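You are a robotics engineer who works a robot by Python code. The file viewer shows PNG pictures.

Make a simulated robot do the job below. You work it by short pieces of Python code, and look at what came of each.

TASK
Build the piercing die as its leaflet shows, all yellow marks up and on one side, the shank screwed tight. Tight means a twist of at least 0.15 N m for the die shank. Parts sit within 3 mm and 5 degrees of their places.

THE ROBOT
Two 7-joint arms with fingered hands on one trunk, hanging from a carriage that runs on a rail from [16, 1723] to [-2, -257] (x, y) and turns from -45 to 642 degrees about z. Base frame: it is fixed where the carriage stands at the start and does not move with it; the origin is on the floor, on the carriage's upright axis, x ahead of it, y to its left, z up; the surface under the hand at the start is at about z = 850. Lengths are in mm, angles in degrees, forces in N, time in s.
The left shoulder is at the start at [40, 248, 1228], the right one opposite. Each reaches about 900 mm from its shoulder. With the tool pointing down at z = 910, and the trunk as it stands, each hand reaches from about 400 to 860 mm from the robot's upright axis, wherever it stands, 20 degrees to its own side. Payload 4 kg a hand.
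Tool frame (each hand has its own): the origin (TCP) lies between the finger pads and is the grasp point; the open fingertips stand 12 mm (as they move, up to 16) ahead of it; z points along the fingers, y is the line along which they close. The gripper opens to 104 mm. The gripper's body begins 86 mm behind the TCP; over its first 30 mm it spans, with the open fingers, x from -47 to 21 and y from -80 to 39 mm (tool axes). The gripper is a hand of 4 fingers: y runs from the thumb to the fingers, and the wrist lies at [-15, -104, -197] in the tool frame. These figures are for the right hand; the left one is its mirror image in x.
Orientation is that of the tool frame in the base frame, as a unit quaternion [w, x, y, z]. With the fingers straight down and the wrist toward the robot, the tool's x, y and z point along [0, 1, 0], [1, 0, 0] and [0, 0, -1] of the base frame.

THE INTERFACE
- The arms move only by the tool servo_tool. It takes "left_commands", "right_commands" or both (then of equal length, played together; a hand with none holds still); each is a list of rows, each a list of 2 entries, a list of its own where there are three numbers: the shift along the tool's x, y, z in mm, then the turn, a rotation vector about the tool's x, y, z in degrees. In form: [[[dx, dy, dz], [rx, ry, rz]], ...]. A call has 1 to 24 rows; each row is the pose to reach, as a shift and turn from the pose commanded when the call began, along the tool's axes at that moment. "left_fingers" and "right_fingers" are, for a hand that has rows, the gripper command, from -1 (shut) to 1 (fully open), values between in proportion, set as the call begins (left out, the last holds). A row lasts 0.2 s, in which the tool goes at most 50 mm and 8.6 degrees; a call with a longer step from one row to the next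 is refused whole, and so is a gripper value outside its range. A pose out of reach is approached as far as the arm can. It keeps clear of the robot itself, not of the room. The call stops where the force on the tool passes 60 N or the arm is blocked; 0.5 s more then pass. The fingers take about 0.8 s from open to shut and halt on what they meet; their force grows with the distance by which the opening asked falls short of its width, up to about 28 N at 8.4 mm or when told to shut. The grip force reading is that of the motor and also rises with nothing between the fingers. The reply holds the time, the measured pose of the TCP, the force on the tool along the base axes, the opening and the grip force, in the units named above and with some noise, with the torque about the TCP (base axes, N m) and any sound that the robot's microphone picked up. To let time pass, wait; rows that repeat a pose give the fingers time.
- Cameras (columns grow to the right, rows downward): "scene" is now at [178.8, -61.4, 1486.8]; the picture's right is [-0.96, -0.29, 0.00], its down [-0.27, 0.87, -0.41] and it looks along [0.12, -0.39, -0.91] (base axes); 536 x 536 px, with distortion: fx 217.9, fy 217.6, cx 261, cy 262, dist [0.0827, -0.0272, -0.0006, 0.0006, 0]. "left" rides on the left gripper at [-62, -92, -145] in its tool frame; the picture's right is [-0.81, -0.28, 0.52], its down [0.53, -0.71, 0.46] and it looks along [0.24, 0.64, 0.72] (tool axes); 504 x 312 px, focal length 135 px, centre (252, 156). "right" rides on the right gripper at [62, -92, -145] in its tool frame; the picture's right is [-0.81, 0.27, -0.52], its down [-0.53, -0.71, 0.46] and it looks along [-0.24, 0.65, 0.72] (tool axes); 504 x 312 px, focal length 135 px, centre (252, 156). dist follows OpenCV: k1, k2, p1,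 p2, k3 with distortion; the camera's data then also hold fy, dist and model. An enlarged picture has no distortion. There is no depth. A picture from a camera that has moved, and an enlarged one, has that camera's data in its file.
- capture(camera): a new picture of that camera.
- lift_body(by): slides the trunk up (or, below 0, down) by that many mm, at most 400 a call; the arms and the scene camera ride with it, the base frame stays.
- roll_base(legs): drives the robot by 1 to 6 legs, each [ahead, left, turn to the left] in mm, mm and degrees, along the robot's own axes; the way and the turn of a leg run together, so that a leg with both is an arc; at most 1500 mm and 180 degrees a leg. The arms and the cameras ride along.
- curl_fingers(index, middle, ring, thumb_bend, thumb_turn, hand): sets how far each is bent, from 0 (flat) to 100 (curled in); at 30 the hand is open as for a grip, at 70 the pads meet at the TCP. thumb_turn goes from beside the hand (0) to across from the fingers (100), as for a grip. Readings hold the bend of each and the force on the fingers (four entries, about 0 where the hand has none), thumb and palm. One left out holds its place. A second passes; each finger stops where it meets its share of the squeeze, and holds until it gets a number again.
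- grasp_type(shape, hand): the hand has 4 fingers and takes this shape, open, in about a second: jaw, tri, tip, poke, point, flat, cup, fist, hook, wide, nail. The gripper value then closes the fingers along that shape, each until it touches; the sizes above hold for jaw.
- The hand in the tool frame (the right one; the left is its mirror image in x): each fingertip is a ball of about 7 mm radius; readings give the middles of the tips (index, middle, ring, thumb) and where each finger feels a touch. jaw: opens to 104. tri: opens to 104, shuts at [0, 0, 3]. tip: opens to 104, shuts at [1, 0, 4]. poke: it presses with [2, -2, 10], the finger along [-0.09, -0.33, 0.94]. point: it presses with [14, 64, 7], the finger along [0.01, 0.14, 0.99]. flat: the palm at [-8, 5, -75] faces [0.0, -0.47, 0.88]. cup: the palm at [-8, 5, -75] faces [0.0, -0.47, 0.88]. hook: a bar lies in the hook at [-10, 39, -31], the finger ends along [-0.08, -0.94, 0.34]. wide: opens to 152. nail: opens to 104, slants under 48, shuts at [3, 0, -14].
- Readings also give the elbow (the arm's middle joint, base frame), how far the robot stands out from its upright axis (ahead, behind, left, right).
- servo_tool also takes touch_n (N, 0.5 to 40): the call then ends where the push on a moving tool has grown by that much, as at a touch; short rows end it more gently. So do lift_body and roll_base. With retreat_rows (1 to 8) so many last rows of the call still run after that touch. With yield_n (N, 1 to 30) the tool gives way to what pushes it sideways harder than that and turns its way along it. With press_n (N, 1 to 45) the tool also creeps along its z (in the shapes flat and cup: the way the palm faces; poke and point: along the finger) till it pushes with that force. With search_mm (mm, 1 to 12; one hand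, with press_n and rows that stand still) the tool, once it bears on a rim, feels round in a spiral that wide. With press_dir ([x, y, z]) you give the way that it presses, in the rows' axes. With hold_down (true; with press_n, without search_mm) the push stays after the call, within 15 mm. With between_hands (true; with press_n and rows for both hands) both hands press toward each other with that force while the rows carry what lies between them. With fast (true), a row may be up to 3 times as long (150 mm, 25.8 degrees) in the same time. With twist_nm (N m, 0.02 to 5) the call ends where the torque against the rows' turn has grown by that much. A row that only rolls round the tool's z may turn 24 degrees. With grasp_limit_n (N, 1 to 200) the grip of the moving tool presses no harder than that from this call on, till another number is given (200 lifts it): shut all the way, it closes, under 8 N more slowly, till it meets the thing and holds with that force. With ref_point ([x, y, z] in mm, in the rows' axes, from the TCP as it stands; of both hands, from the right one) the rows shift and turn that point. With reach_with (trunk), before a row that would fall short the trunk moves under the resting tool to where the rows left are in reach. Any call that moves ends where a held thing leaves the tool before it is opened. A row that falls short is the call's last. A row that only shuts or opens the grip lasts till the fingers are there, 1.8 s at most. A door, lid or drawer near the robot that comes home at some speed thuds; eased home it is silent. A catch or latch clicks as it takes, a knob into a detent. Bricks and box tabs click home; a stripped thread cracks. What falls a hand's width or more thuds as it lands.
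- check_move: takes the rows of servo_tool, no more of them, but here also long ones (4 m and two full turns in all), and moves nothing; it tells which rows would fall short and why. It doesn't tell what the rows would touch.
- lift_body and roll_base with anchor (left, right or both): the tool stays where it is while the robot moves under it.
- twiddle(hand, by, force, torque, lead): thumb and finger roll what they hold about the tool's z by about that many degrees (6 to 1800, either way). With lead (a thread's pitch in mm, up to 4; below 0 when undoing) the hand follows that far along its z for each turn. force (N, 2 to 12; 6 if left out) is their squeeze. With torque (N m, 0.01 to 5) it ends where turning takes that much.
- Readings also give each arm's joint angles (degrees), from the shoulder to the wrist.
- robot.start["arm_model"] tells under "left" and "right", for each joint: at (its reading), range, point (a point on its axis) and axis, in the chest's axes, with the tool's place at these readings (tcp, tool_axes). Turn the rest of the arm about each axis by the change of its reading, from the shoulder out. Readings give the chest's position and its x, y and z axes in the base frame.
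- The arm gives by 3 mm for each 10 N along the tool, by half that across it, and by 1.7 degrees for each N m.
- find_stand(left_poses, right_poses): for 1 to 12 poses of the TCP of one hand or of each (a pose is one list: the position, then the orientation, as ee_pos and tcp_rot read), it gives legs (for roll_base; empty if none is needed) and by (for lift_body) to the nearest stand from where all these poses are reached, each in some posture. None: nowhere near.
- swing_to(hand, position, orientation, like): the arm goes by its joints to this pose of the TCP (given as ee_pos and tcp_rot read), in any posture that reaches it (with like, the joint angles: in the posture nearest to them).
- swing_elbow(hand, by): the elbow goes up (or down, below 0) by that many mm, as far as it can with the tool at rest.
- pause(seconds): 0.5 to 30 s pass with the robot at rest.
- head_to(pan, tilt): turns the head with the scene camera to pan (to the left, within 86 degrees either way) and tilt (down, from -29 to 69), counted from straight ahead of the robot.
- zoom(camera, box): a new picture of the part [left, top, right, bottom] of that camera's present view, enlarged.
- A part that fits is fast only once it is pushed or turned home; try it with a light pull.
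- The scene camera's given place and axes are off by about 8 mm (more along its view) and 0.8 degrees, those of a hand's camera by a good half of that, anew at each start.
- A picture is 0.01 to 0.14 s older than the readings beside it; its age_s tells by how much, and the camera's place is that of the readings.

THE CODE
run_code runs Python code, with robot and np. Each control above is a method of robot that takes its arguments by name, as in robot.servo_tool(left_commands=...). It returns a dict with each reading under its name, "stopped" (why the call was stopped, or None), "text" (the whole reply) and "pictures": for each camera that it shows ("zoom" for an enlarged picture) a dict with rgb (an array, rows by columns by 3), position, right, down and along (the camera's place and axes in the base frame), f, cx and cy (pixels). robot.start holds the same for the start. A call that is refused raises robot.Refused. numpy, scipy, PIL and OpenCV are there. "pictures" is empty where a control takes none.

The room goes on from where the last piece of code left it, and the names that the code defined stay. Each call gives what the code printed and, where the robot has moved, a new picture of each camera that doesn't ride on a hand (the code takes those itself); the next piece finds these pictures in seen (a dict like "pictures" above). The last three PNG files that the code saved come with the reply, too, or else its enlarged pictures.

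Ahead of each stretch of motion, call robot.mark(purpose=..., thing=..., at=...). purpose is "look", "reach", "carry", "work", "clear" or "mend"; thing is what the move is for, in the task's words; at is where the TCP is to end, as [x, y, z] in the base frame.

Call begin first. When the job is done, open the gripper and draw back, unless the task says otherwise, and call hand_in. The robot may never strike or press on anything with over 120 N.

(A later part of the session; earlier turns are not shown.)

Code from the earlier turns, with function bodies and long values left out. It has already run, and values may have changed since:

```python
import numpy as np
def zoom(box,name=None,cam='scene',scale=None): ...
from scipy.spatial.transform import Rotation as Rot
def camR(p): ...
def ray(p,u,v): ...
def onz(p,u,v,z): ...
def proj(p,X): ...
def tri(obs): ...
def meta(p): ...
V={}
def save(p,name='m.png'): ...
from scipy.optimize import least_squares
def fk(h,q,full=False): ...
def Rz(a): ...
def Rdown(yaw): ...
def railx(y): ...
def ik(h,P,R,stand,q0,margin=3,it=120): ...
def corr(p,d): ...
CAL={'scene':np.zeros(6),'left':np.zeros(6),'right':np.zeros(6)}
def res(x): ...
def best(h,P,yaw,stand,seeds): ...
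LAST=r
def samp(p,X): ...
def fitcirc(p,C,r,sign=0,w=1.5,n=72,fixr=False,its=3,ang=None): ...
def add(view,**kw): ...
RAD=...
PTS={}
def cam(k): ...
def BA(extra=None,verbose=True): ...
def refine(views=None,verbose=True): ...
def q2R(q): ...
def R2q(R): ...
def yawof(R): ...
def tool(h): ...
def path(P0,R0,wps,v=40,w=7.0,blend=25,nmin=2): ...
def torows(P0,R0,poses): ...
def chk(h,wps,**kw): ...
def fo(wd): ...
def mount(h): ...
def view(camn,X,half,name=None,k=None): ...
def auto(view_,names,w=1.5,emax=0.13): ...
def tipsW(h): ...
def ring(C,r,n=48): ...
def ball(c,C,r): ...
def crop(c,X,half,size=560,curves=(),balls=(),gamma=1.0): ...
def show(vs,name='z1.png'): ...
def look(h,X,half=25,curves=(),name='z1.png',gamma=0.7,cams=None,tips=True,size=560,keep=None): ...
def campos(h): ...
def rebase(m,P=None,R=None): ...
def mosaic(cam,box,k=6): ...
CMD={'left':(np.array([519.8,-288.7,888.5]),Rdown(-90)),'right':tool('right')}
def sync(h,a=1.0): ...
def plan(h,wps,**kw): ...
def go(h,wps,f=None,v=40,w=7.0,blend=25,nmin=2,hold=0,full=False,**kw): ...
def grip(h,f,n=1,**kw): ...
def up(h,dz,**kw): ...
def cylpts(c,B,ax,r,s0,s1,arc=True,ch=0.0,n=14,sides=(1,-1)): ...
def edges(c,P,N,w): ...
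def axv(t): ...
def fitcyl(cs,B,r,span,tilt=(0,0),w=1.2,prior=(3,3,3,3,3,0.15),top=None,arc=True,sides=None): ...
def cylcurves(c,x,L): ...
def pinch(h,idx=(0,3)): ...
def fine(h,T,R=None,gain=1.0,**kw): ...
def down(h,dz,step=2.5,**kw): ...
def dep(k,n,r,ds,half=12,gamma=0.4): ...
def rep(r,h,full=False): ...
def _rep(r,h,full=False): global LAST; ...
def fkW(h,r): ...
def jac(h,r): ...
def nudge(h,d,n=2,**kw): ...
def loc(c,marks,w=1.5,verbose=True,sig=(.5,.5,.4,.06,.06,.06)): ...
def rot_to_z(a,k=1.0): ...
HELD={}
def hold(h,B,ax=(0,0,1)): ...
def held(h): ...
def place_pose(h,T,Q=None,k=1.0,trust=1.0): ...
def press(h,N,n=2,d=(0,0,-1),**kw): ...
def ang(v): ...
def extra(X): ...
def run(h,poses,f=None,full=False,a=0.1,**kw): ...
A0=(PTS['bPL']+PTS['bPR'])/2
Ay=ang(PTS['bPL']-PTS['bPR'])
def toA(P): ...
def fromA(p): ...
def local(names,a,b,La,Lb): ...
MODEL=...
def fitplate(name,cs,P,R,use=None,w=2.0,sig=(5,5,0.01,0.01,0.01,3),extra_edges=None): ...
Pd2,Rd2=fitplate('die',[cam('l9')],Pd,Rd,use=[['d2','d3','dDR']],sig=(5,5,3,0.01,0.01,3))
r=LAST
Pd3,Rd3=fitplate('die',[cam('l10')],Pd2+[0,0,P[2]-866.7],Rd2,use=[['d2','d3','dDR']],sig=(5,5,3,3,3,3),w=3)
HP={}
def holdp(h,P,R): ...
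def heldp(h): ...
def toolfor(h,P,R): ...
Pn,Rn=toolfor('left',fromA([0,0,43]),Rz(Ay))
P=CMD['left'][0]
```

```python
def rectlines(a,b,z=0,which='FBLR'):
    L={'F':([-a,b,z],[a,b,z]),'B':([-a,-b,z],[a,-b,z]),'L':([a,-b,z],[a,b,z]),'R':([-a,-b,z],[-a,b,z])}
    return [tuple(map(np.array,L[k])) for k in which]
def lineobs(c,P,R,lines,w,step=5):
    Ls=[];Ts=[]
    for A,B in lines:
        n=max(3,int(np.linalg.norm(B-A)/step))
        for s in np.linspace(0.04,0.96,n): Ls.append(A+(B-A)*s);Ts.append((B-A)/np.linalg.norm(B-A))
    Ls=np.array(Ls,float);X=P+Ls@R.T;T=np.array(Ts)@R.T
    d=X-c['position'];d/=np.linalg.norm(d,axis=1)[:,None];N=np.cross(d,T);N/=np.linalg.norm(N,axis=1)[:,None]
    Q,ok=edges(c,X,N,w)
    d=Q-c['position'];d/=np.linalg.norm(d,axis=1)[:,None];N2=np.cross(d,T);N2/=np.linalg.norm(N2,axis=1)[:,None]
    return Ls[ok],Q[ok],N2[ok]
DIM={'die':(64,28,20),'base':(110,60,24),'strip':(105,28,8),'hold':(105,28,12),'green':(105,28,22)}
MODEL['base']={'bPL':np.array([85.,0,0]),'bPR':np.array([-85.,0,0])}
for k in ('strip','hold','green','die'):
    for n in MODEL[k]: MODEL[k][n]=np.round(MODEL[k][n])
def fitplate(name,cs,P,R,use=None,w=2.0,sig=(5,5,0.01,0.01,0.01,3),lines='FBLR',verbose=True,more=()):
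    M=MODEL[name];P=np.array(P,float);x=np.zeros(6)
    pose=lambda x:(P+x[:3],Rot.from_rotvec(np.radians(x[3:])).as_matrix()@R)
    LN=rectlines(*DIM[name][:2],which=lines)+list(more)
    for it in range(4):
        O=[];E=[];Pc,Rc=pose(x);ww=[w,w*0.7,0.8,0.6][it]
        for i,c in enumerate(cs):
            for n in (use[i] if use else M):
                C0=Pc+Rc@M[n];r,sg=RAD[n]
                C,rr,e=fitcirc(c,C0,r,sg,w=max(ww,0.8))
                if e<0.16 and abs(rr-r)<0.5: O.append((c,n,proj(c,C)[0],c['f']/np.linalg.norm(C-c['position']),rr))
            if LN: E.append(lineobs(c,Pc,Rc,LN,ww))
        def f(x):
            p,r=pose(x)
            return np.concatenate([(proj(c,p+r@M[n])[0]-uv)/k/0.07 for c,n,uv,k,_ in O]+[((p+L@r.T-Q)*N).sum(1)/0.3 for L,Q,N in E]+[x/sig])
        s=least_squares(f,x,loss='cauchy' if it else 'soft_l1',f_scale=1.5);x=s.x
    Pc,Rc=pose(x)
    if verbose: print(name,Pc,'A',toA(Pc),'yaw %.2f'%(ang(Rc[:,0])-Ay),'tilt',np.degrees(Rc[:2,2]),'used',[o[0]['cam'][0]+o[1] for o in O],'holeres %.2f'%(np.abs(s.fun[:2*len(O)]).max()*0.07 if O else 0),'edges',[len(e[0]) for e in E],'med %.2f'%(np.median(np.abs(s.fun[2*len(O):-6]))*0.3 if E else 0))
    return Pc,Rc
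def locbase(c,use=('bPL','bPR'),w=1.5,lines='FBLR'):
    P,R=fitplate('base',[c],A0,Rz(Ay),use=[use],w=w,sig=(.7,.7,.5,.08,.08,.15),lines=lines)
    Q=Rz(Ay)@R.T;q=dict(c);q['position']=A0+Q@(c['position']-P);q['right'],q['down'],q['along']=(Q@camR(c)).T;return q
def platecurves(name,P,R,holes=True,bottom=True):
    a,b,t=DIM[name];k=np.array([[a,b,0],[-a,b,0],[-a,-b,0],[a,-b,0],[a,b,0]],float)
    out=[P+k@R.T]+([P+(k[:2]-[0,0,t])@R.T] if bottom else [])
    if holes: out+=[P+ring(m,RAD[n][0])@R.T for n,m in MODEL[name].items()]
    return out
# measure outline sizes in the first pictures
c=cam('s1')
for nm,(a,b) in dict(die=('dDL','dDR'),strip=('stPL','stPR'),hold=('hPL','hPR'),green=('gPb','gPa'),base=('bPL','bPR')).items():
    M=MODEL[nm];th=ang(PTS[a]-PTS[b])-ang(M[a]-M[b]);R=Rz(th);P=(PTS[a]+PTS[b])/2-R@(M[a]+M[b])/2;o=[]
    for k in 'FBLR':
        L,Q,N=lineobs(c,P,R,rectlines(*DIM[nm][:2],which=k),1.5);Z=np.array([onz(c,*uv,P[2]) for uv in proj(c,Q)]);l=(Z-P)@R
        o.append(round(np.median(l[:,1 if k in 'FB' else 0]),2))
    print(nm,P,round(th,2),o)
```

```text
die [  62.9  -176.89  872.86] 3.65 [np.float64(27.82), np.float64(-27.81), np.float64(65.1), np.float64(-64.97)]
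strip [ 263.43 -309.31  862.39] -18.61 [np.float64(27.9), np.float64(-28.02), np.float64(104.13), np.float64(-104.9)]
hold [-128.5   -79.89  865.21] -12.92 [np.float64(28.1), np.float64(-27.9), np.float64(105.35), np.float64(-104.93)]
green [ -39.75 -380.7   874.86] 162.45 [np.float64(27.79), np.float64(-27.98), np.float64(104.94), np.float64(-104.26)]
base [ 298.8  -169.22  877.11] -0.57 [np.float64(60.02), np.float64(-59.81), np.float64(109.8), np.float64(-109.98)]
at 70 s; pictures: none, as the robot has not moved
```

```python
DIM['die']=(65,28,20)
cs=[locbase(cam('l11'),use=['bPR']),locbase(cam('s11'),use=['bPR'])]
P,R=heldp('left');print(toA(P))
Pd,Rd=fitplate('die',cs,P,R,use=[['d2','d3','dDR'],['d3','dDR']],sig=(5,5,3,3,3,3),w=2.5)
show([crop(c,fromA([0,0,30]),80,size=640,curves=platecurves('die',Pd,Rd),gamma=0.7) for c in cs])
```

```text
base [ 298.72 -168.72  876.48] A [-0.09  0.5  -0.63] yaw 0.03 tilt [-0.  0.] used ['lbPR'] holeres 0.08 edges [95] med 0.05
base [ 299.2  -169.22  876.75] A [ 0.39  0.01 -0.36] yaw 0.04 tilt [ 0.03 -0.05] used ['sbPR'] holeres 0.06 edges [105] med 0.08
[ 0.2   0.23 40.95]
die [ 298.3  -169.44  918.03] A [-0.5  -0.22 40.92] yaw 2.29 tilt [0.53 0.29] used ['ld2', 'ld3', 'ldDR', 'sd3', 'sdDR'] holeres 0.18 edges [50, 46] med 0.07
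at 70 s; pictures: z1.png
```

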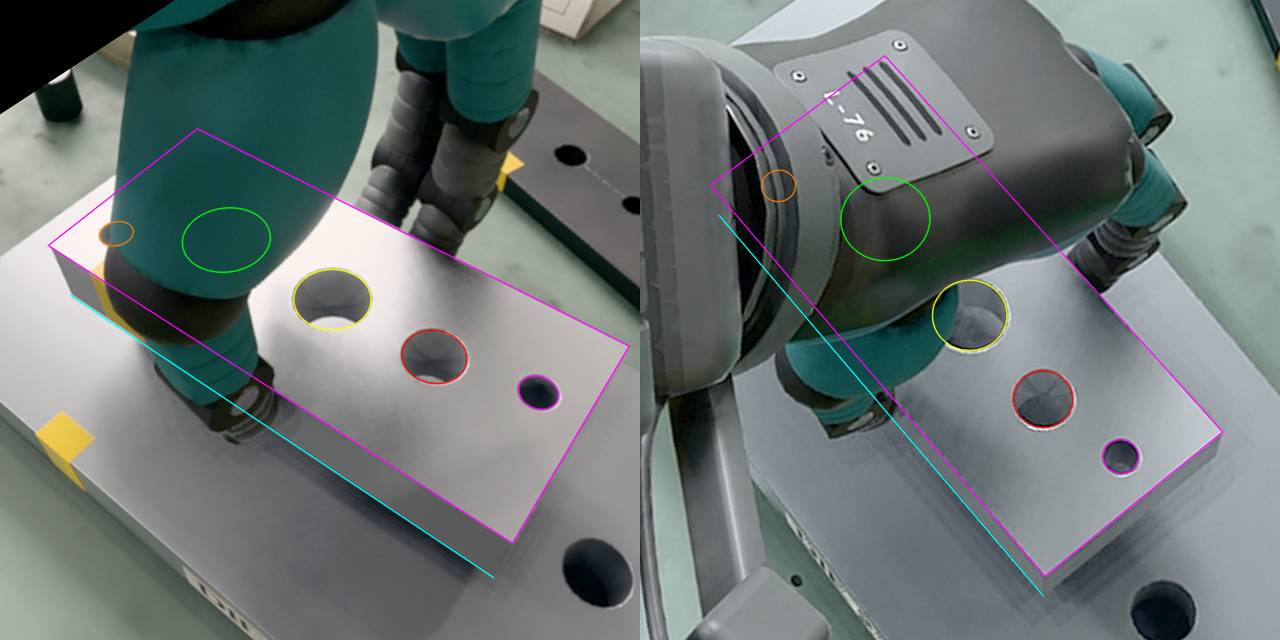

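```python
def platestep(h,Pnow,Rnow,Pt,Rt,n=1,**kw):
    """move so that the plate measured at (Pnow,Rnow) comes to (Pt,Rt); relative step"""
    Pm,Rm=tool(h);Pc,Rc=CMD[h];Q=Rt@Rnow.T
    Pn=Pc+(np.array(Pt)+Q@(Pm-Pnow)-Pm);rv=Rot.from_matrix(Q).as_rotvec()
    kw.setdefault('touch_n',5)
    return run(h,[(Pc+(Pn-Pc)*(i+1)/n,Rot.from_rotvec(rv*(i+1)/n).as_matrix()@Rc) for i in range(n)],a=0,**kw)
def measure(h,name,use,useb,cams=None,half=80,sig=(3,3,2,2,2,2),w=2.0,blines='FBLR',lines='FBLR',box=None,size=560):
    P,R=heldp(h);cs=[]
    for i,cn in enumerate(cams or (h,'scene')):
        m=view('scene',fromA([0,0,toA(P)[2]/2]),125) if cn=='scene' else mosaic(cn,box or ([190,100,400,290] if cn=='left' else [104,100,314,290]),k=5)
        cs.append(locbase(corr(m,CAL[cn]),use=useb[i],lines=blines))
    print('pred',toA(P))
    P,R=fitplate(name,cs,P,R,use=use,sig=sig,w=w,lines=lines);holdp(h,P,R)
    show([crop(c,P-[0,0,10],half,size=size,curves=platecurves(name,P,R),gamma=0.7) for c in cs]);return P,R,cs
holdp('left',Pd,Rd)
platestep('left',Pd,Rd,fromA([0,0,37.5]),Rz(Ay))
Pd,Rd,cs=measure('left','die',[['d2','d3','dDR'],['d3','dDR']],[['bPR'],['bPR']])
```

```text
t71.2 left [ 296.  -169.   909.8] yaw -91.9 tilt [2.18 0.31] F [-0.2, 0.6, -10.2] T [0.0, 0.0, -0.01] w 44.0 g 27.3 ff [13.4, 12.6, 0.1, 0.1, 25.9, 0.1] | stop: None
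   err [-0.79 -0.28 -2.7 ]
base [ 297.93 -168.68  876.65] A [-0.88  0.54 -0.46] yaw -0.03 tilt [-0.11 -0.01] used ['lbPR'] holeres 0.06 edges [93] med 0.06
base [ 298.76 -169.26  876.93] A [-0.05 -0.04 -0.18] yaw 0.01 tilt [-0.02 -0.04] used ['sbPR'] holeres 0.07 edges [95] med 0.05
pred [-0.97 -0.51 36.84]
die [ 298.73 -169.83  913.71] A [-0.07 -0.61 36.6 ] yaw 0.03 tilt [0.18 0.16] used ['ld2', 'ld3', 'ldDR', 'sd3', 'sdDR'] holeres 0.15 edges [50, 44] med 0.08
at 71 s; pictures: scene, z1.png
```

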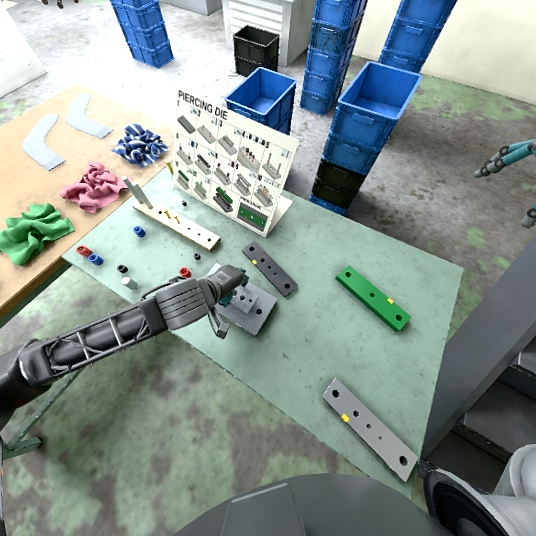

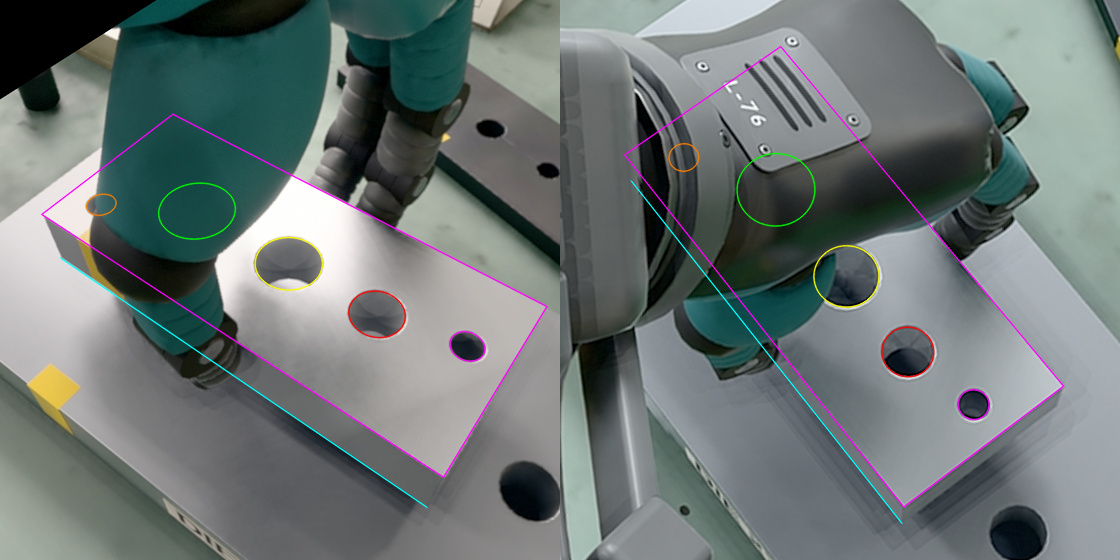

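```python
robot.mark(purpose='work',thing='die block',at=[297,-168.5,892])
r=nudge('left',[0.05,0.5,-4],n=1,touch_n=4,full=True)
print(toA(heldp('left')[0]))
if not r['stopped'] and r['left_wrist_force'][2]<-7:
    down('left',16.5,step=3.3,touch_n=12,full=True,a=0)
Pd,Rd,cs=measure('left','die',[['d2','d3','dDR'],['d3','dDR']],[['bPR'],['bPR']],sig=(3,3,4,2,2,2),w=3)
```

```text
t71.7 left [ 295.2 -169.3  907.4] yaw -91.9 tilt [2.18 0.42] F [0.4, -0.8, -9.6] T [0.01, 0.03, -0.03] w 44.0 g 28.5 ff [13.2, 12.8, 0.0, 0.0, 26.1, 0.1] | stop: None
   > left_touch: [[-9.0, 29.5, 4.3], [7.4, 27.8, 4.0], -, [-0.5, -27.3, 2.2]]
   tips [[-8.8, 33.2, 3.5], [9.4, 32.9, 3.7], [25.2, -4.5, -64.4], [-1.1, -32.6, 2.6]] q [55.4, 38.8, -77.0, 124.3, 39.3, -67.8, 37.4] chest [1.3, 126.5, 1227.9]
   err [-1.64 -1.08 -1.1 ]
[-0.86 -0.93 34.19]
t73.1 left [ 296.5 -169.3  893.1] yaw -91.9 tilt [2.18 0.42] F [-1.6, 2.0, -5.5] T [0.02, 0.07, 0.02] w 44.0 g 28.2 ff [12.9, 12.4, 0.0, 0.0, 27.1, 0.0] | stop: None
   > left_touch: [[-9.2, 29.0, 4.2], [8.3, 27.8, 5.0], -, [-1.3, -28.7, 3.0]]
   tips [[-8.8, 33.2, 3.5], [8.3, 32.3, 3.5], [25.2, -4.5, -64.4], [-1.1, -32.6, 2.6]] q [54.0, 38.7, -77.8, 123.1, 37.6, -66.3, 37.2] chest [1.4, 126.6, 1228.1]
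   err [-0.34 -1.08  1.1 ]
base [ 298.79 -169.18  876.82] A [-0.01  0.04 -0.29] yaw -0.08 tilt [ 0.   -0.08] used ['lbPR'] holeres 0.05 edges [114] med 0.07
base [ 298.99 -169.32  876.32] A [ 0.18 -0.09 -0.79] yaw 0.05 tilt [ 0.   -0.01] used ['sbPR'] holeres 0.07 edges [99] med 0.06
pred [ 0.44 -0.91 19.89]
die [ 298.68 -169.47  897.28] A [-0.12 -0.25 20.17] yaw -0.13 tilt [-0.24 -0.09] used ['ld2', 'ld3', 'ldDR', 'sd3', 'sdDR'] holeres 0.14 edges [48, 48] med 0.08
at 73 s; pictures: scene, z1.png
```

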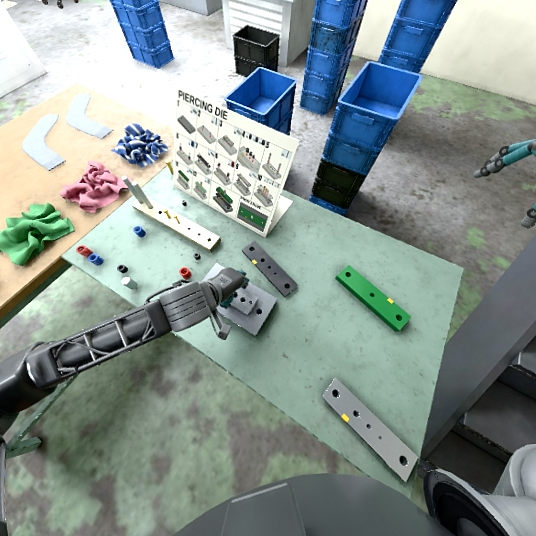

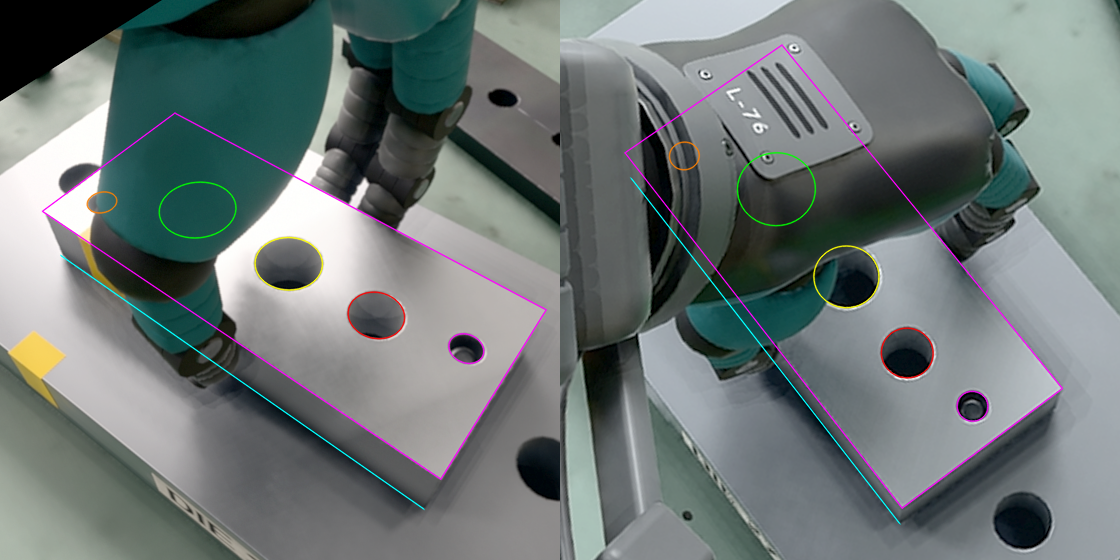

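```python
nudge('left',[0.2,0,-4.5],n=2,touch_n=16,full=True)
robot.mark(purpose='clear',thing='die block',at=[297,-169,950])
grip('left',fo(76))
P=CMD['left'][0]
go('left',[(P+[0,0,35],None),([340,-150,965],Rdown(-105))],v=35,blend=15)
def roll(dy,**kw):
    hd=LAST['robot x, y, heading'][2];d=Rz(-hd)@np.array([dy*18/1980,dy,0]);old={h:tool(h) for h in CMD}
    r=robot.roll_base(legs=[[float(d[0]),float(d[1]),0]],**kw);rep(r,'left');print(r['robot x, y, heading'],r['chest position'],r['chest axes'][0])
    for h in CMD:
        P,R=tool(h);Q=Rz(yawof(R)-yawof(old[h][1]));CMD[h]=(P+Q@(CMD[h][0]-old[h][0]),Q@CMD[h][1])
    return r
robot.mark(purpose='reach',thing='middle die button',at=[481,-222,872])
roll(-80)
for n in ['btnM','btnL','btnS','red1','red2','blue1','blue2','shank','pil1','pil2','punL','punM','punS','leafL','leafR']:print(n,PTS[n])
```

```text
t73.9 left [ 297.2 -169.7  892.8] yaw -91.8 tilt [2.06 0.08] F [-1.7, 3.7, 3.3] T [0.08, 0.02, 0.06] w 44.0 g 28.1 ff [12.8, 12.3, 0.0, 0.0, 28.9, 0.0] | stop: None
   > left_touch: [[-8.5, 27.7, 3.8], [9.1, 27.1, 4.0], -, [-0.6, -27.5, 3.2]]
   tips [[-9.0, 32.0, 3.8], [8.3, 32.3, 3.5], [25.2, -4.5, -64.4], [-1.1, -32.6, 2.6]] q [53.8, 38.7, -77.8, 123.1, 37.3, -66.2, 37.3] chest [1.6, 126.7, 1228.2]
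   err [ 0.16 -1.48  5.3 ]
t77.1 left [ 295.9 -168.6  892.5] yaw -91.8 tilt [2.18 0.19] F [-0.3, -0.4, -0.9] T [-0.06, -0.04, 0.01] w 77.4 g 0.0 ff [0.1, 0.0, 0.0, 0.1, 0.0, 0.1] | stop: None
   tips [[-9.2, 44.7, 4.4], [7.9, 45.8, 3.8], [24.2, -6.9, -55.2], [0.9, -46.4, 2.4]] q [53.8, 38.7, -77.7, 123.2, 37.5, -66.4, 37.2] chest [1.7, 126.1, 1228.0]
   (resync, err [-1.14 -0.38  5.  ] )
t78.5 left [ 341.7 -151.9  959.8] yaw -105.3 tilt [ 0.33 -0.16] F [-0.4, 0.0, -0.5] T [0.0, 0.01, 0.03] w 77.4 g 0.2 ff [0.0, 0.1, 0.0, 0.0, 0.0, 0.0] | stop: None
   (resync, err [ 1.7 -1.9 -5.2] )
t80.1 left [ 340.9 -232.5  960.9] yaw -104.9 tilt [0.13 0.1 ] F [0.4, -0.6, 0.1] T [0.02, -0.02, -0.04] w 77.4 g 0.1 ff [0.0, 0.0, 0.0, 0.0, 0.0, 0.1] | stop: None
[-2.1, 44.8, -46.0] [-1.4, 47.4, 1228.4] [0.696, -0.7181, -0.0002]
btnM [ 480.54 -221.56  872.01]
btnL [645.72 -70.35 871.99]
btnS [ 655.   -371.53  872.05]
red1 [ 470.56 -155.33  884.3 ]
red2 [782.   -54.67 884.32]
blue1 [ 697.63 -196.34  880.44]
blue2 [732.78 -52.58 880.44]
shank [578.05 -46.74 904.01]
pil1 [ 770.25 -289.12  982.92]
pil2 [ 728.67 -289.03  982.9 ]
punL [ 791.16 -466.83  910.48]
punM [ 645.08 -288.37  915.59]
punS [ 604.04 -288.2   914.43]
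leafL [ 747.01 -417.66  859.01]
leafR [ 329.17 -400.57  857.5 ]
at 80 s; pictures: scene
```

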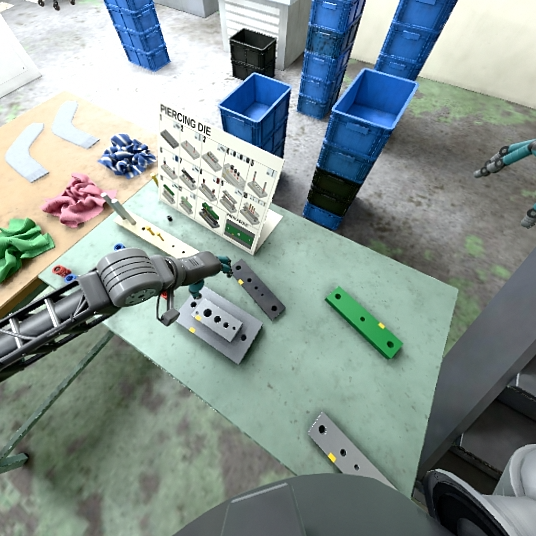

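```python
def run(h,poses,f=None,full=False,a=0.1,**kw):
    poses=list(poses)
    while poses:
        ch,poses=poses[:24],poses[24:];P0,R0=CMD[h]
        arg={h+'_commands':torows(P0,R0,ch)}
        if f is not None:arg[h+'_fingers']=float(f)
        r=rep(robot.servo_tool(**arg,**kw),h,full)
        CMD[h]=(np.array(ch[-1][0],float),ch[-1][1]);moved=max(np.linalg.norm(p-P0) for p,_ in ch)>0
        e=tool(h)[0]-CMD[h][0];F=np.linalg.norm(r[h+'_wrist_force'])
        if r['stopped'] or 'press_n' in kw or 'yield_n' in kw or (np.linalg.norm(e)>4.5 and F<3 and moved):
            sync(h);print('   (resync, err',e,')')
            if r['stopped']: break
        else:
            print('   err',e)
            if F<2.5 and moved: sync(h,a)
    return r
B=PTS['btnM'].copy();Y=-115;R=Rdown(Y)
G=B-R@[0,1.0,0]
go('left',[([G[0]-20,G[1],935],R),([G[0],G[1],915],None),([G[0],G[1],893],None)],f=fo(32),blend=15,full=True,a=0.2)
RAD.update(btnL=(10.85,0),btnS=(6.85,0))
def findtop(v,C,rin,rout,sg=1):
    out=[]
    for q in v:
        c=q['src'];a=fitcirc(c,C,rin,sg,w=1.8);b=fitcirc(c,a[0],rout,0,w=0.7)
        print(c['cam'],'in',a[0]-C,'r%.2f e%.2f'%a[1:],'out',b[0]-C,'r%.2f e%.2f'%b[1:]);out.append(a[0])
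    return out
v=look('left',B,30,curves=[ring(B,8.85)],tips=(0,1,3),gamma=0.55);findtop(v,B,4.7,8.85);
```

```text
t81.6 left [ 480.8 -219.7  895.5] yaw -114.8 tilt [-0.29  0.3 ] F [0.2, 0.3, 1.2] T [-0.01, -0.02, 0.01] w 31.4 g 0.1 ff [0.0, 0.0, 0.0, 0.0, 0.0, 0.0] | stop: None
   tips [[-8.7, 22.6, 3.8], [7.6, 23.2, 3.8], [25.1, -6.9, -55.6], [-0.2, -24.3, 3.3]] q [56.1, 52.2, -67.7, 100.0, 87.5, -55.5, -30.8] chest [-1.4, 46.9, 1228.4]
   err [-0.16  0.96  2.5 ]
left in [ 0.63 -0.48  0.  ] r4.69 e0.05 out [0.38 0.1  0.  ] r8.91 e0.05
scene in [ 0.28 -0.25  0.  ] r4.93 e0.05 out [-0.2  -0.13  0.  ] r8.90 e0.07
at 82 s; pictures: scene, z1.png
```

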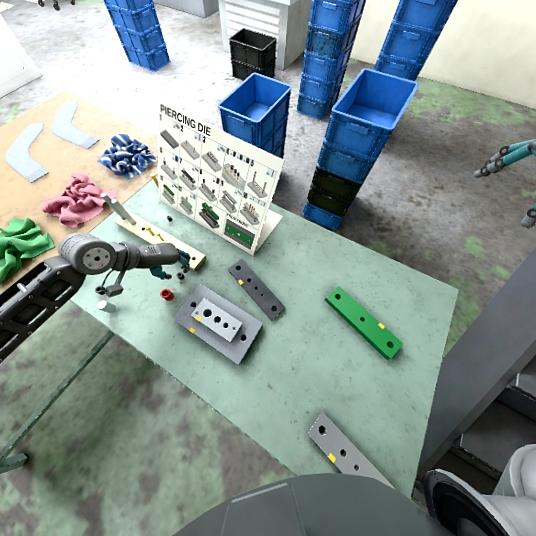

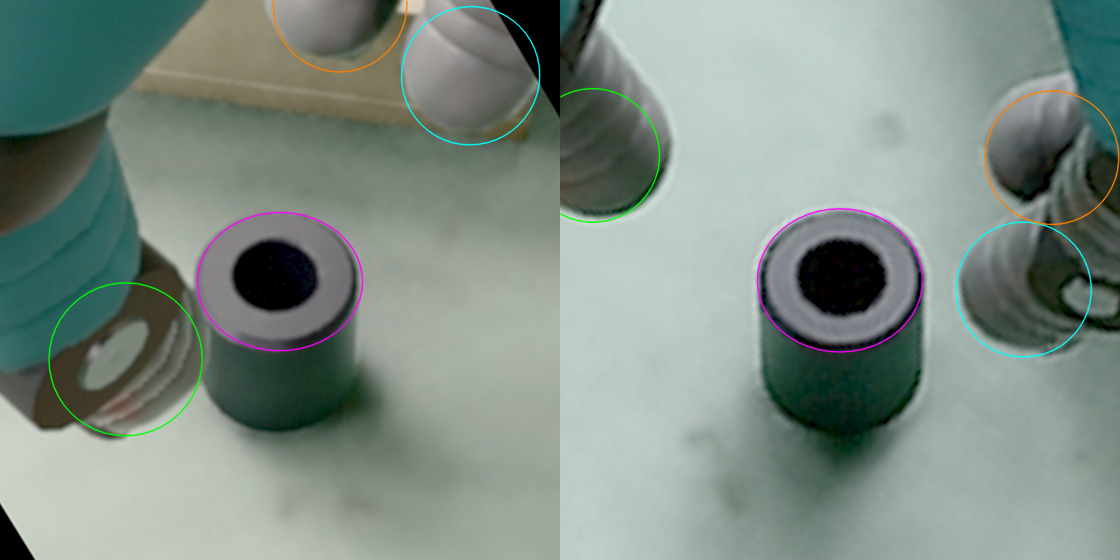

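```python
B=np.array([480.9,-221.8,872.7]);G=B-R@[-0.4,1.0,0];G[2]=872
fine('left',G,gain=1.0,touch_n=4,v=9)
e=R.T@(tool('left')[0]-G);print(e)
if not LAST['stopped'] and abs(e[0])<2.2 and abs(e[1])<2.5 and abs(e[2])<1.6:
    grip('left',-1,grasp_limit_n=14)
    v=look('left',B,25,curves=[ring(B,8.85)],tips=(0,1,3),gamma=0.55)
```

```text
t83.4 left [ 483.  -220.6  874. ] yaw -114.8 tilt [-0.42  0.21] F [-0.8, 0.3, 1.0] T [-0.04, 0.0, -0.01] w 31.7 g 0.0 ff [0.0, 1.4, 0.0, 0.0, 0.0, 0.0] | stop: stopped in row 5 (left hand): the force on the tool changed by as much as was asked; the commanded pose now lies on the row's line, as far along as the tool got
   > stopped in row 5 (left hand): the force on the tool changed by as much as was asked; the commanded pose now lies on the row's line, as far along as the tool got
   (resync, err [1.19 1.23 4.  ] )
[ 1.   -0.98 -2.  ]
at 83 s; pictures: scene
```

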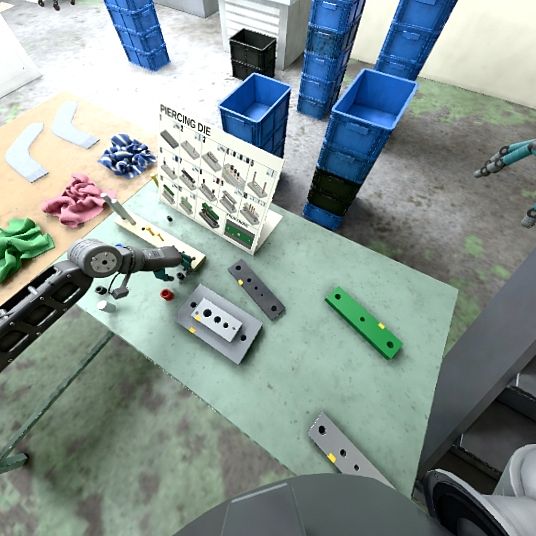

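```python
print([l for l in LAST['text'].split('\n') if 'touch' in l or 'left_fingertips' in l]);print(tipsW('left'))
c=cam('s0');print([onz(c,u,v,874) for u,v in [(404,455),(979,620),(1023,528)]])
v=look('left',B+[0,-8,0],38,curves=[ring(B,8.85)],tips=(0,1,3),gamma=0.55)
```

```text
['left_fingertips: [[-8.7, 22.6, 3.8], [9.4, 22.1, 3.6], [25.1, -6.9, -55.6], [-0.2, -24.3, 3.3]]', 'left_touch: [-, [9.2, 37.6, 1.2], -, -]']
[[ 465.59 -237.45  870.27]
 [ 482.23 -244.59  870.32]
 [ 509.09 -225.08  929.39]
 [ 493.   -198.45  870.71]]
[array([ 795.08, -262.61,  874.  ]), array([ 455.38, -259.05,  874.  ]), array([ 454.76, -314.89,  874.  ])]
at 83 s; pictures: z1.png
```

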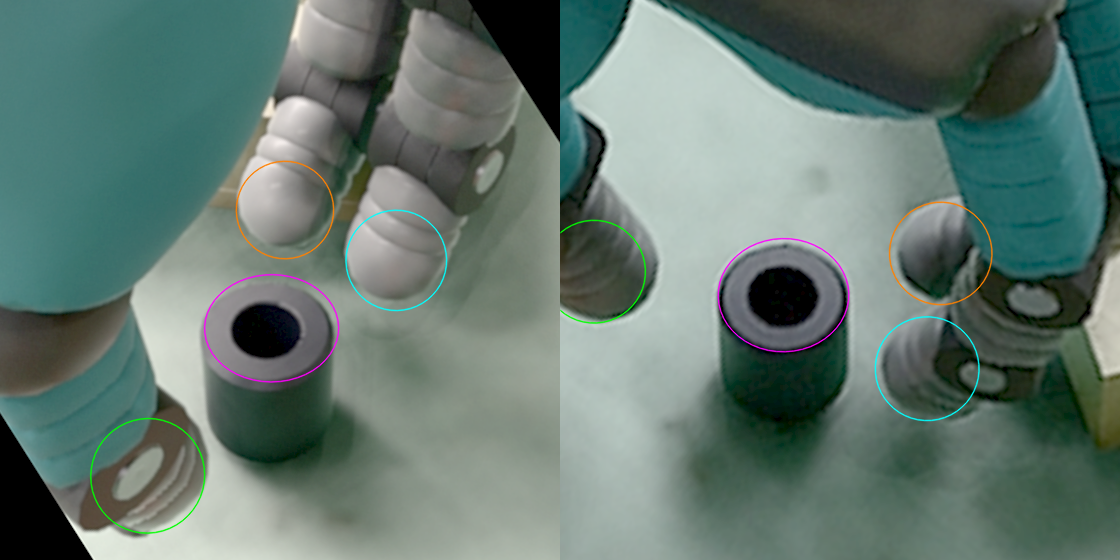

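```python
nudge('left',R@[-0.8,0.2,1.8],n=1,f=fo(25),touch_n=6,full=True)
e=R.T@(tool('left')[0]-G);print(e)
if abs(e[0])<2.2 and abs(e[1])<2.5 and abs(e[2])<1.6:
    grip('left',-1,grasp_limit_n=14)
    v=look('left',B,25,curves=[ring(B,8.85)],tips=(0,1,3),gamma=0.55)
```

```text
t84.1 left [ 482.6 -220.1  873.5] yaw -114.8 tilt [-0.31  0.19] F [0.0, -0.1, 1.8] T [-0.04, -0.01, 0.02] w 22.8 g 0.0 ff [0.5, 0.8, 0.0, 0.0, 1.1, 0.1] | stop: None
   > left_touch: [[-4.5, 10.0, 3.0], [5.9, 11.6, 4.1], -, [0.3, -4.8, 3.4]]
   tips [[-8.2, 15.1, 3.4], [8.6, 15.9, 1.9], [24.2, -6.7, -58.1], [-0.5, -10.2, -0.3]] q [54.2, 51.2, -68.1, 98.1, 86.6, -53.7, -32.4] chest [1.4, 45.1, 1228.5]
   err [0.41 0.34 1.3 ]
[ 0.42 -1.26 -1.5 ]
t85.3 left [ 481.6 -221.1  873. ] yaw -114.8 tilt [-0.29  0.3 ] F [0.2, 0.3, 0.4] T [0.01, 0.03, -0.01] w 16.8 g 14.0 ff [5.0, 4.7, 0.0, 0.0, 8.3, 0.0] | stop: None
   > left_touch: [[-6.3, 9.9, 2.7], [5.6, 10.1, 3.4], -, [0.4, -4.4, 2.0]]
   tips [[-9.1, 13.9, 3.1], [9.1, 13.3, 2.4], [25.3, -6.2, -63.3], [-2.1, -9.1, 0.1]] q [54.1, 51.2, -68.1, 98.1, 86.6, -53.6, -32.4] chest [1.1, 45.2, 1228.5]
   err [-0.59 -0.66  0.8 ]
at 85 s; pictures: scene, z1.png
```

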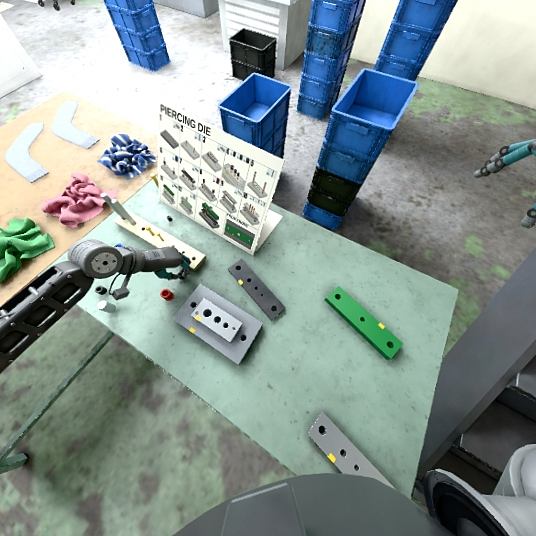

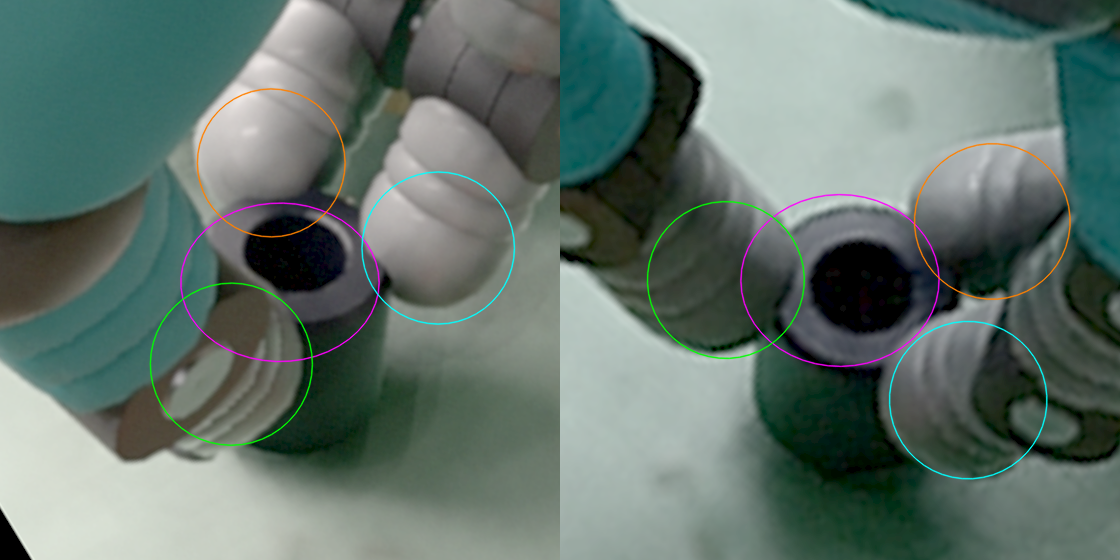

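```python
robot.mark(purpose='mend',thing='middle die button',at=[481,-222,870])
grip('left',fo(30))
v=look('left',B,25,curves=[ring(B,8.85)],tips=(0,1,3),gamma=0.55);o=findtop(v,B+[-0.5,-1.5,0],4.75,8.85);print(o)
```

```text
t86.6 left [ 481.8 -219.3  872.2] yaw -114.8 tilt [-0.31  0.19] F [0.3, 2.6, 2.1] T [-0.06, 0.01, 0.02] w 28.7 g 0.0 ff [0.1, 2.9, 0.0, 0.0, 0.0, 0.2] | stop: None
   > left_touch: [-, [10.9, 38.8, -0.1], -, -]
   tips [[-9.0, 21.3, 4.0], [9.4, 21.0, 4.5], [25.2, -6.8, -55.2], [0.2, -23.7, 2.5]] q [54.1, 51.3, -68.1, 98.2, 86.6, -53.6, -32.5] chest [1.3, 45.4, 1228.5]
   err [-0.39  1.14  0.  ]
left in [-0.36  1.39  0.  ] r4.63 e0.05 out [-0.62  2.18  0.  ] r8.77 e0.05
scene in [-0.52  0.33  0.  ] r4.95 e0.05 out [-1.02  0.51  0.  ] r8.89 e0.09
[array([ 480.04, -221.91,  872.7 ]), array([ 479.88, -222.97,  872.7 ])]
at 87 s; pictures: scene, z1.png
```

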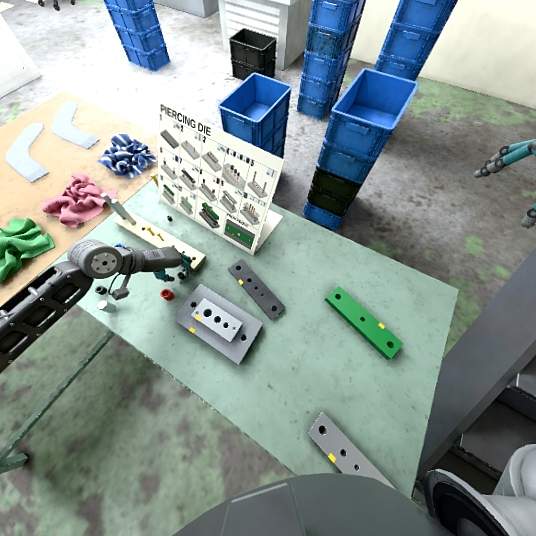

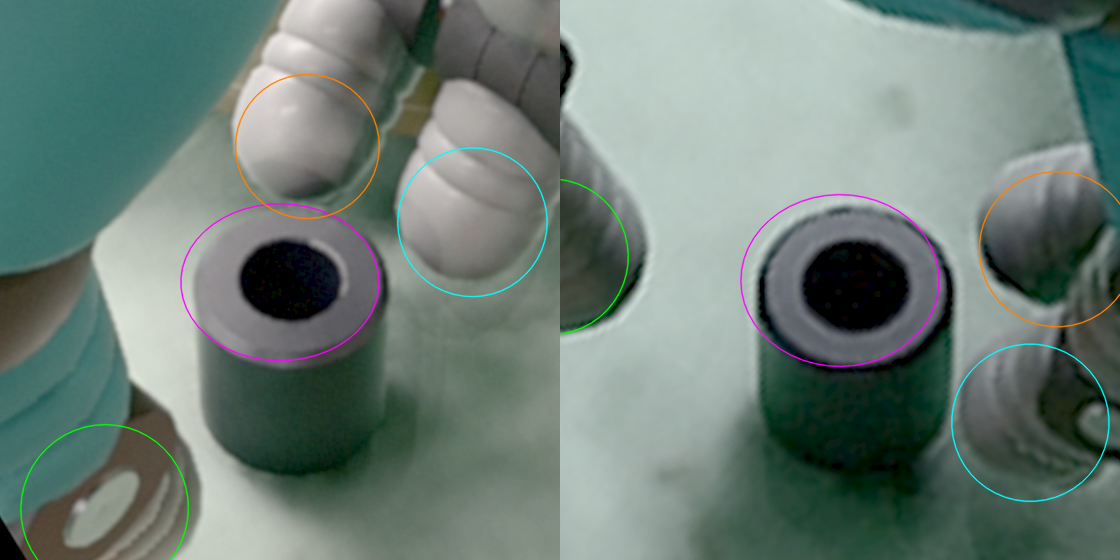

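```python
B=np.array([480.0,-222.5,872.7]);R=Rdown(-147);G=B-R@[-0.2,0.8,0];G[2]=870.2
chk('left',[(G,R)])
P0,R0=CMD['left']
go('left',[((P0+G)/2+[0,0.5,1],Rdown(-135)),(G,R)],v=30,w=7,blend=10,full=True,a=0.2)
e=R.T@(tool('left')[0]-G);print(e)
```

```text
every row is in reach
left fingertips at the last pose, as now bent (base frame): [[457.0, -227.0, 865.0], [467.0, -242.0, 865.0], [499.0, -240.0, 925.0], [499.0, -211.0, 867.0]]
t88.6 left [ 480.2 -223.8  868.7] yaw -147.5 tilt [-0.06 -0.1 ] F [0.0, 0.5, -0.7] T [0.02, 0.0, -0.02] w 28.9 g 0.1 ff [0.1, 0.1, 0.0, 0.1, 0.0, 0.1] | stop: None
   tips [[-9.0, 21.3, 4.0], [9.1, 21.9, 4.0], [25.2, -6.8, -55.2], [0.2, -23.7, 2.5]] q [56.7, 42.1, -66.4, 83.4, 100.8, -72.7, -71.0] chest [1.2, 45.1, 1228.5]
   err [-0.58 -1.57 -1.5 ]
[1.   1.34 1.5 ]
at 89 s; pictures: scene
```

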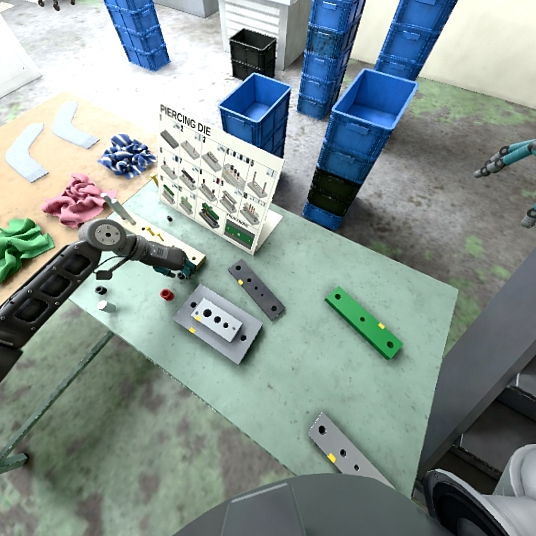

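```python
nudge('left',(G-tool('left')[0])*0.8,n=1)
e=R.T@(tool('left')[0]-G);print(e)
grip('left',-1,grasp_limit_n=16)
v=look('left',B,25,curves=[ring(B,8.85)],tips=(0,1,3),gamma=0.55)
```

```text
t89.1 left [ 479.3 -223.4  870. ] yaw -147.4 tilt [-0.06 -0.1 ] F [-0.6, -0.4, 0.7] T [-0.03, 0.02, 0.03] w 28.9 g 0.1 ff [0.0, 0.0, 0.0, 0.1, 0.1, 0.0] | stop: None
   err [-1.83 -2.11 -1.1 ]
[0.17 1.88 0.2 ]
t90.9 left [ 479.3 -223.3  869.9] yaw -147.4 tilt [-0.06 -0.1 ] F [-0.5, 0.1, -0.3] T [0.0, -0.01, 0.01] w 8.4 g 16.3 ff [7.4, 9.3, 0.0, 0.1, 14.3, 0.0] | stop: None
   > left_touch: [[-6.0, 6.6, 4.5], [6.0, 7.9, 3.4], -, [-1.1, -5.5, 2.9]]
   tips [[-9.2, 11.3, 4.6], [9.6, 11.3, 3.5], [25.0, -5.6, -62.2], [-1.5, -10.9, 2.9]] q [56.8, 42.2, -66.3, 83.5, 100.9, -72.8, -71.0] chest [1.1, 45.2, 1228.5]
   err [-1.83 -2.01 -1.2 ]
at 91 s; pictures: scene, z1.png
```

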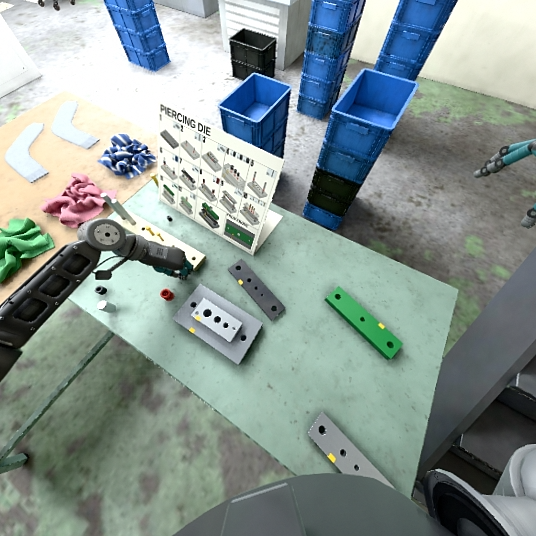

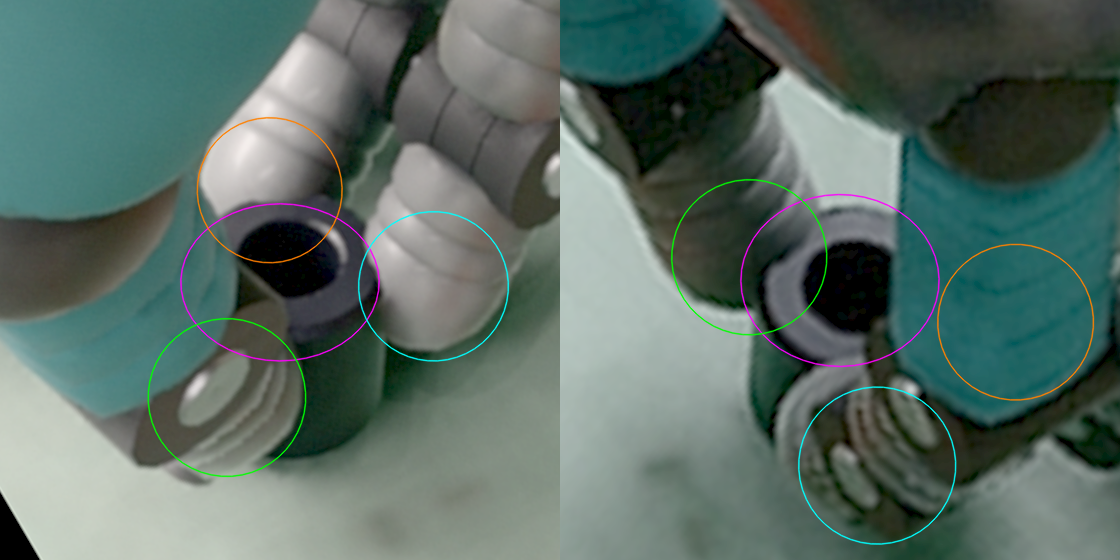

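```python
hold('left',[479.3,-222.9,852.7])
H=fromA([-3,0,20]);robot.mark(purpose='carry',thing='middle die button',at=[296,-169,908])
P=CMD['left'][0];R=Rdown(-112);T=H-R@HELD['left'][0]
go('left',[(P+[0,0,68],None),(T+[0,0,24],R),(T+[0,0,7],None)],blend=20,full=True,a=0.2)
print(held('left')[0]-H)
def locdie(c,use,lines='FBLR',w=1.5):
    Pd=fromA([0,0,20]);P,R=fitplate('die',[c],Pd,Rz(Ay),use=[use],w=w,sig=(.8,.8,.5,.08,.08,.3),lines=lines)
    Q=Rz(Ay)@R.T;q=dict(c);q['position']=Pd+Q@(c['position']-P);q['right'],q['down'],q['along']=(Q@camR(c)).T;return q
def both(h,X,half=75):
    return [corr(mosaic(h,[215,120,350,250] if h=='left' else [154,120,289,250],k=6),CAL[h]),corr(view('scene',X,half),CAL['scene'])]
cs=both('left',fromA([0,0,20]));cs=[locdie(cs[0],['d3','dDR']),locdie(cs[1],['d3','dDR','dDL'])]
B,a=held('left')
show([crop(c,H+[0,0,12],26,curves=[ring(H,9.15),ring(B+[0,0,0.7],8.85),ring(B+[0,0,20],4.75)],gamma=0.55) for c in cs])
```

```text
t93.2 left [ 294.  -169.6  921.8] yaw -112.1 tilt [ 0. -0.] F [0.2, -1.1, -0.3] T [-0.06, -0.01, -0.02] w 8.4 g 16.0 ff [7.6, 9.4, 0.1, 0.1, 14.0, 0.0] | stop: None
   > left_touch: [[-6.0, 6.7, 4.1], [6.2, 7.7, 4.0], -, [-0.8, -6.5, 3.1]]
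   tips [[-9.4, 10.4, 3.8], [9.6, 11.3, 3.5], [25.1, -4.7, -65.8], [-1.5, -10.9, 2.9]] q [52.4, 54.7, -72.6, 134.1, 58.9, -57.6, 10.4] chest [0.2, 45.4, 1226.7]
   err [-2.04 -0.05  0.49]
[-2.04 -0.05  7.49]
die [ 298.88 -169.86  896.86] A [ 0.09 -0.64 19.75] yaw -0.22 tilt [-0.01 -0.03] used ['ld3', 'ldDR'] holeres 0.18 edges [62] med 0.05
die [ 299.06 -169.39  897.22] A [ 0.25 -0.17 20.11] yaw -0.21 tilt [ 0.01 -0.  ] used ['sd3', 'sdDR'] holeres 0.16 edges [48] med 0.09
at 93 s; pictures: scene, z1.png
```

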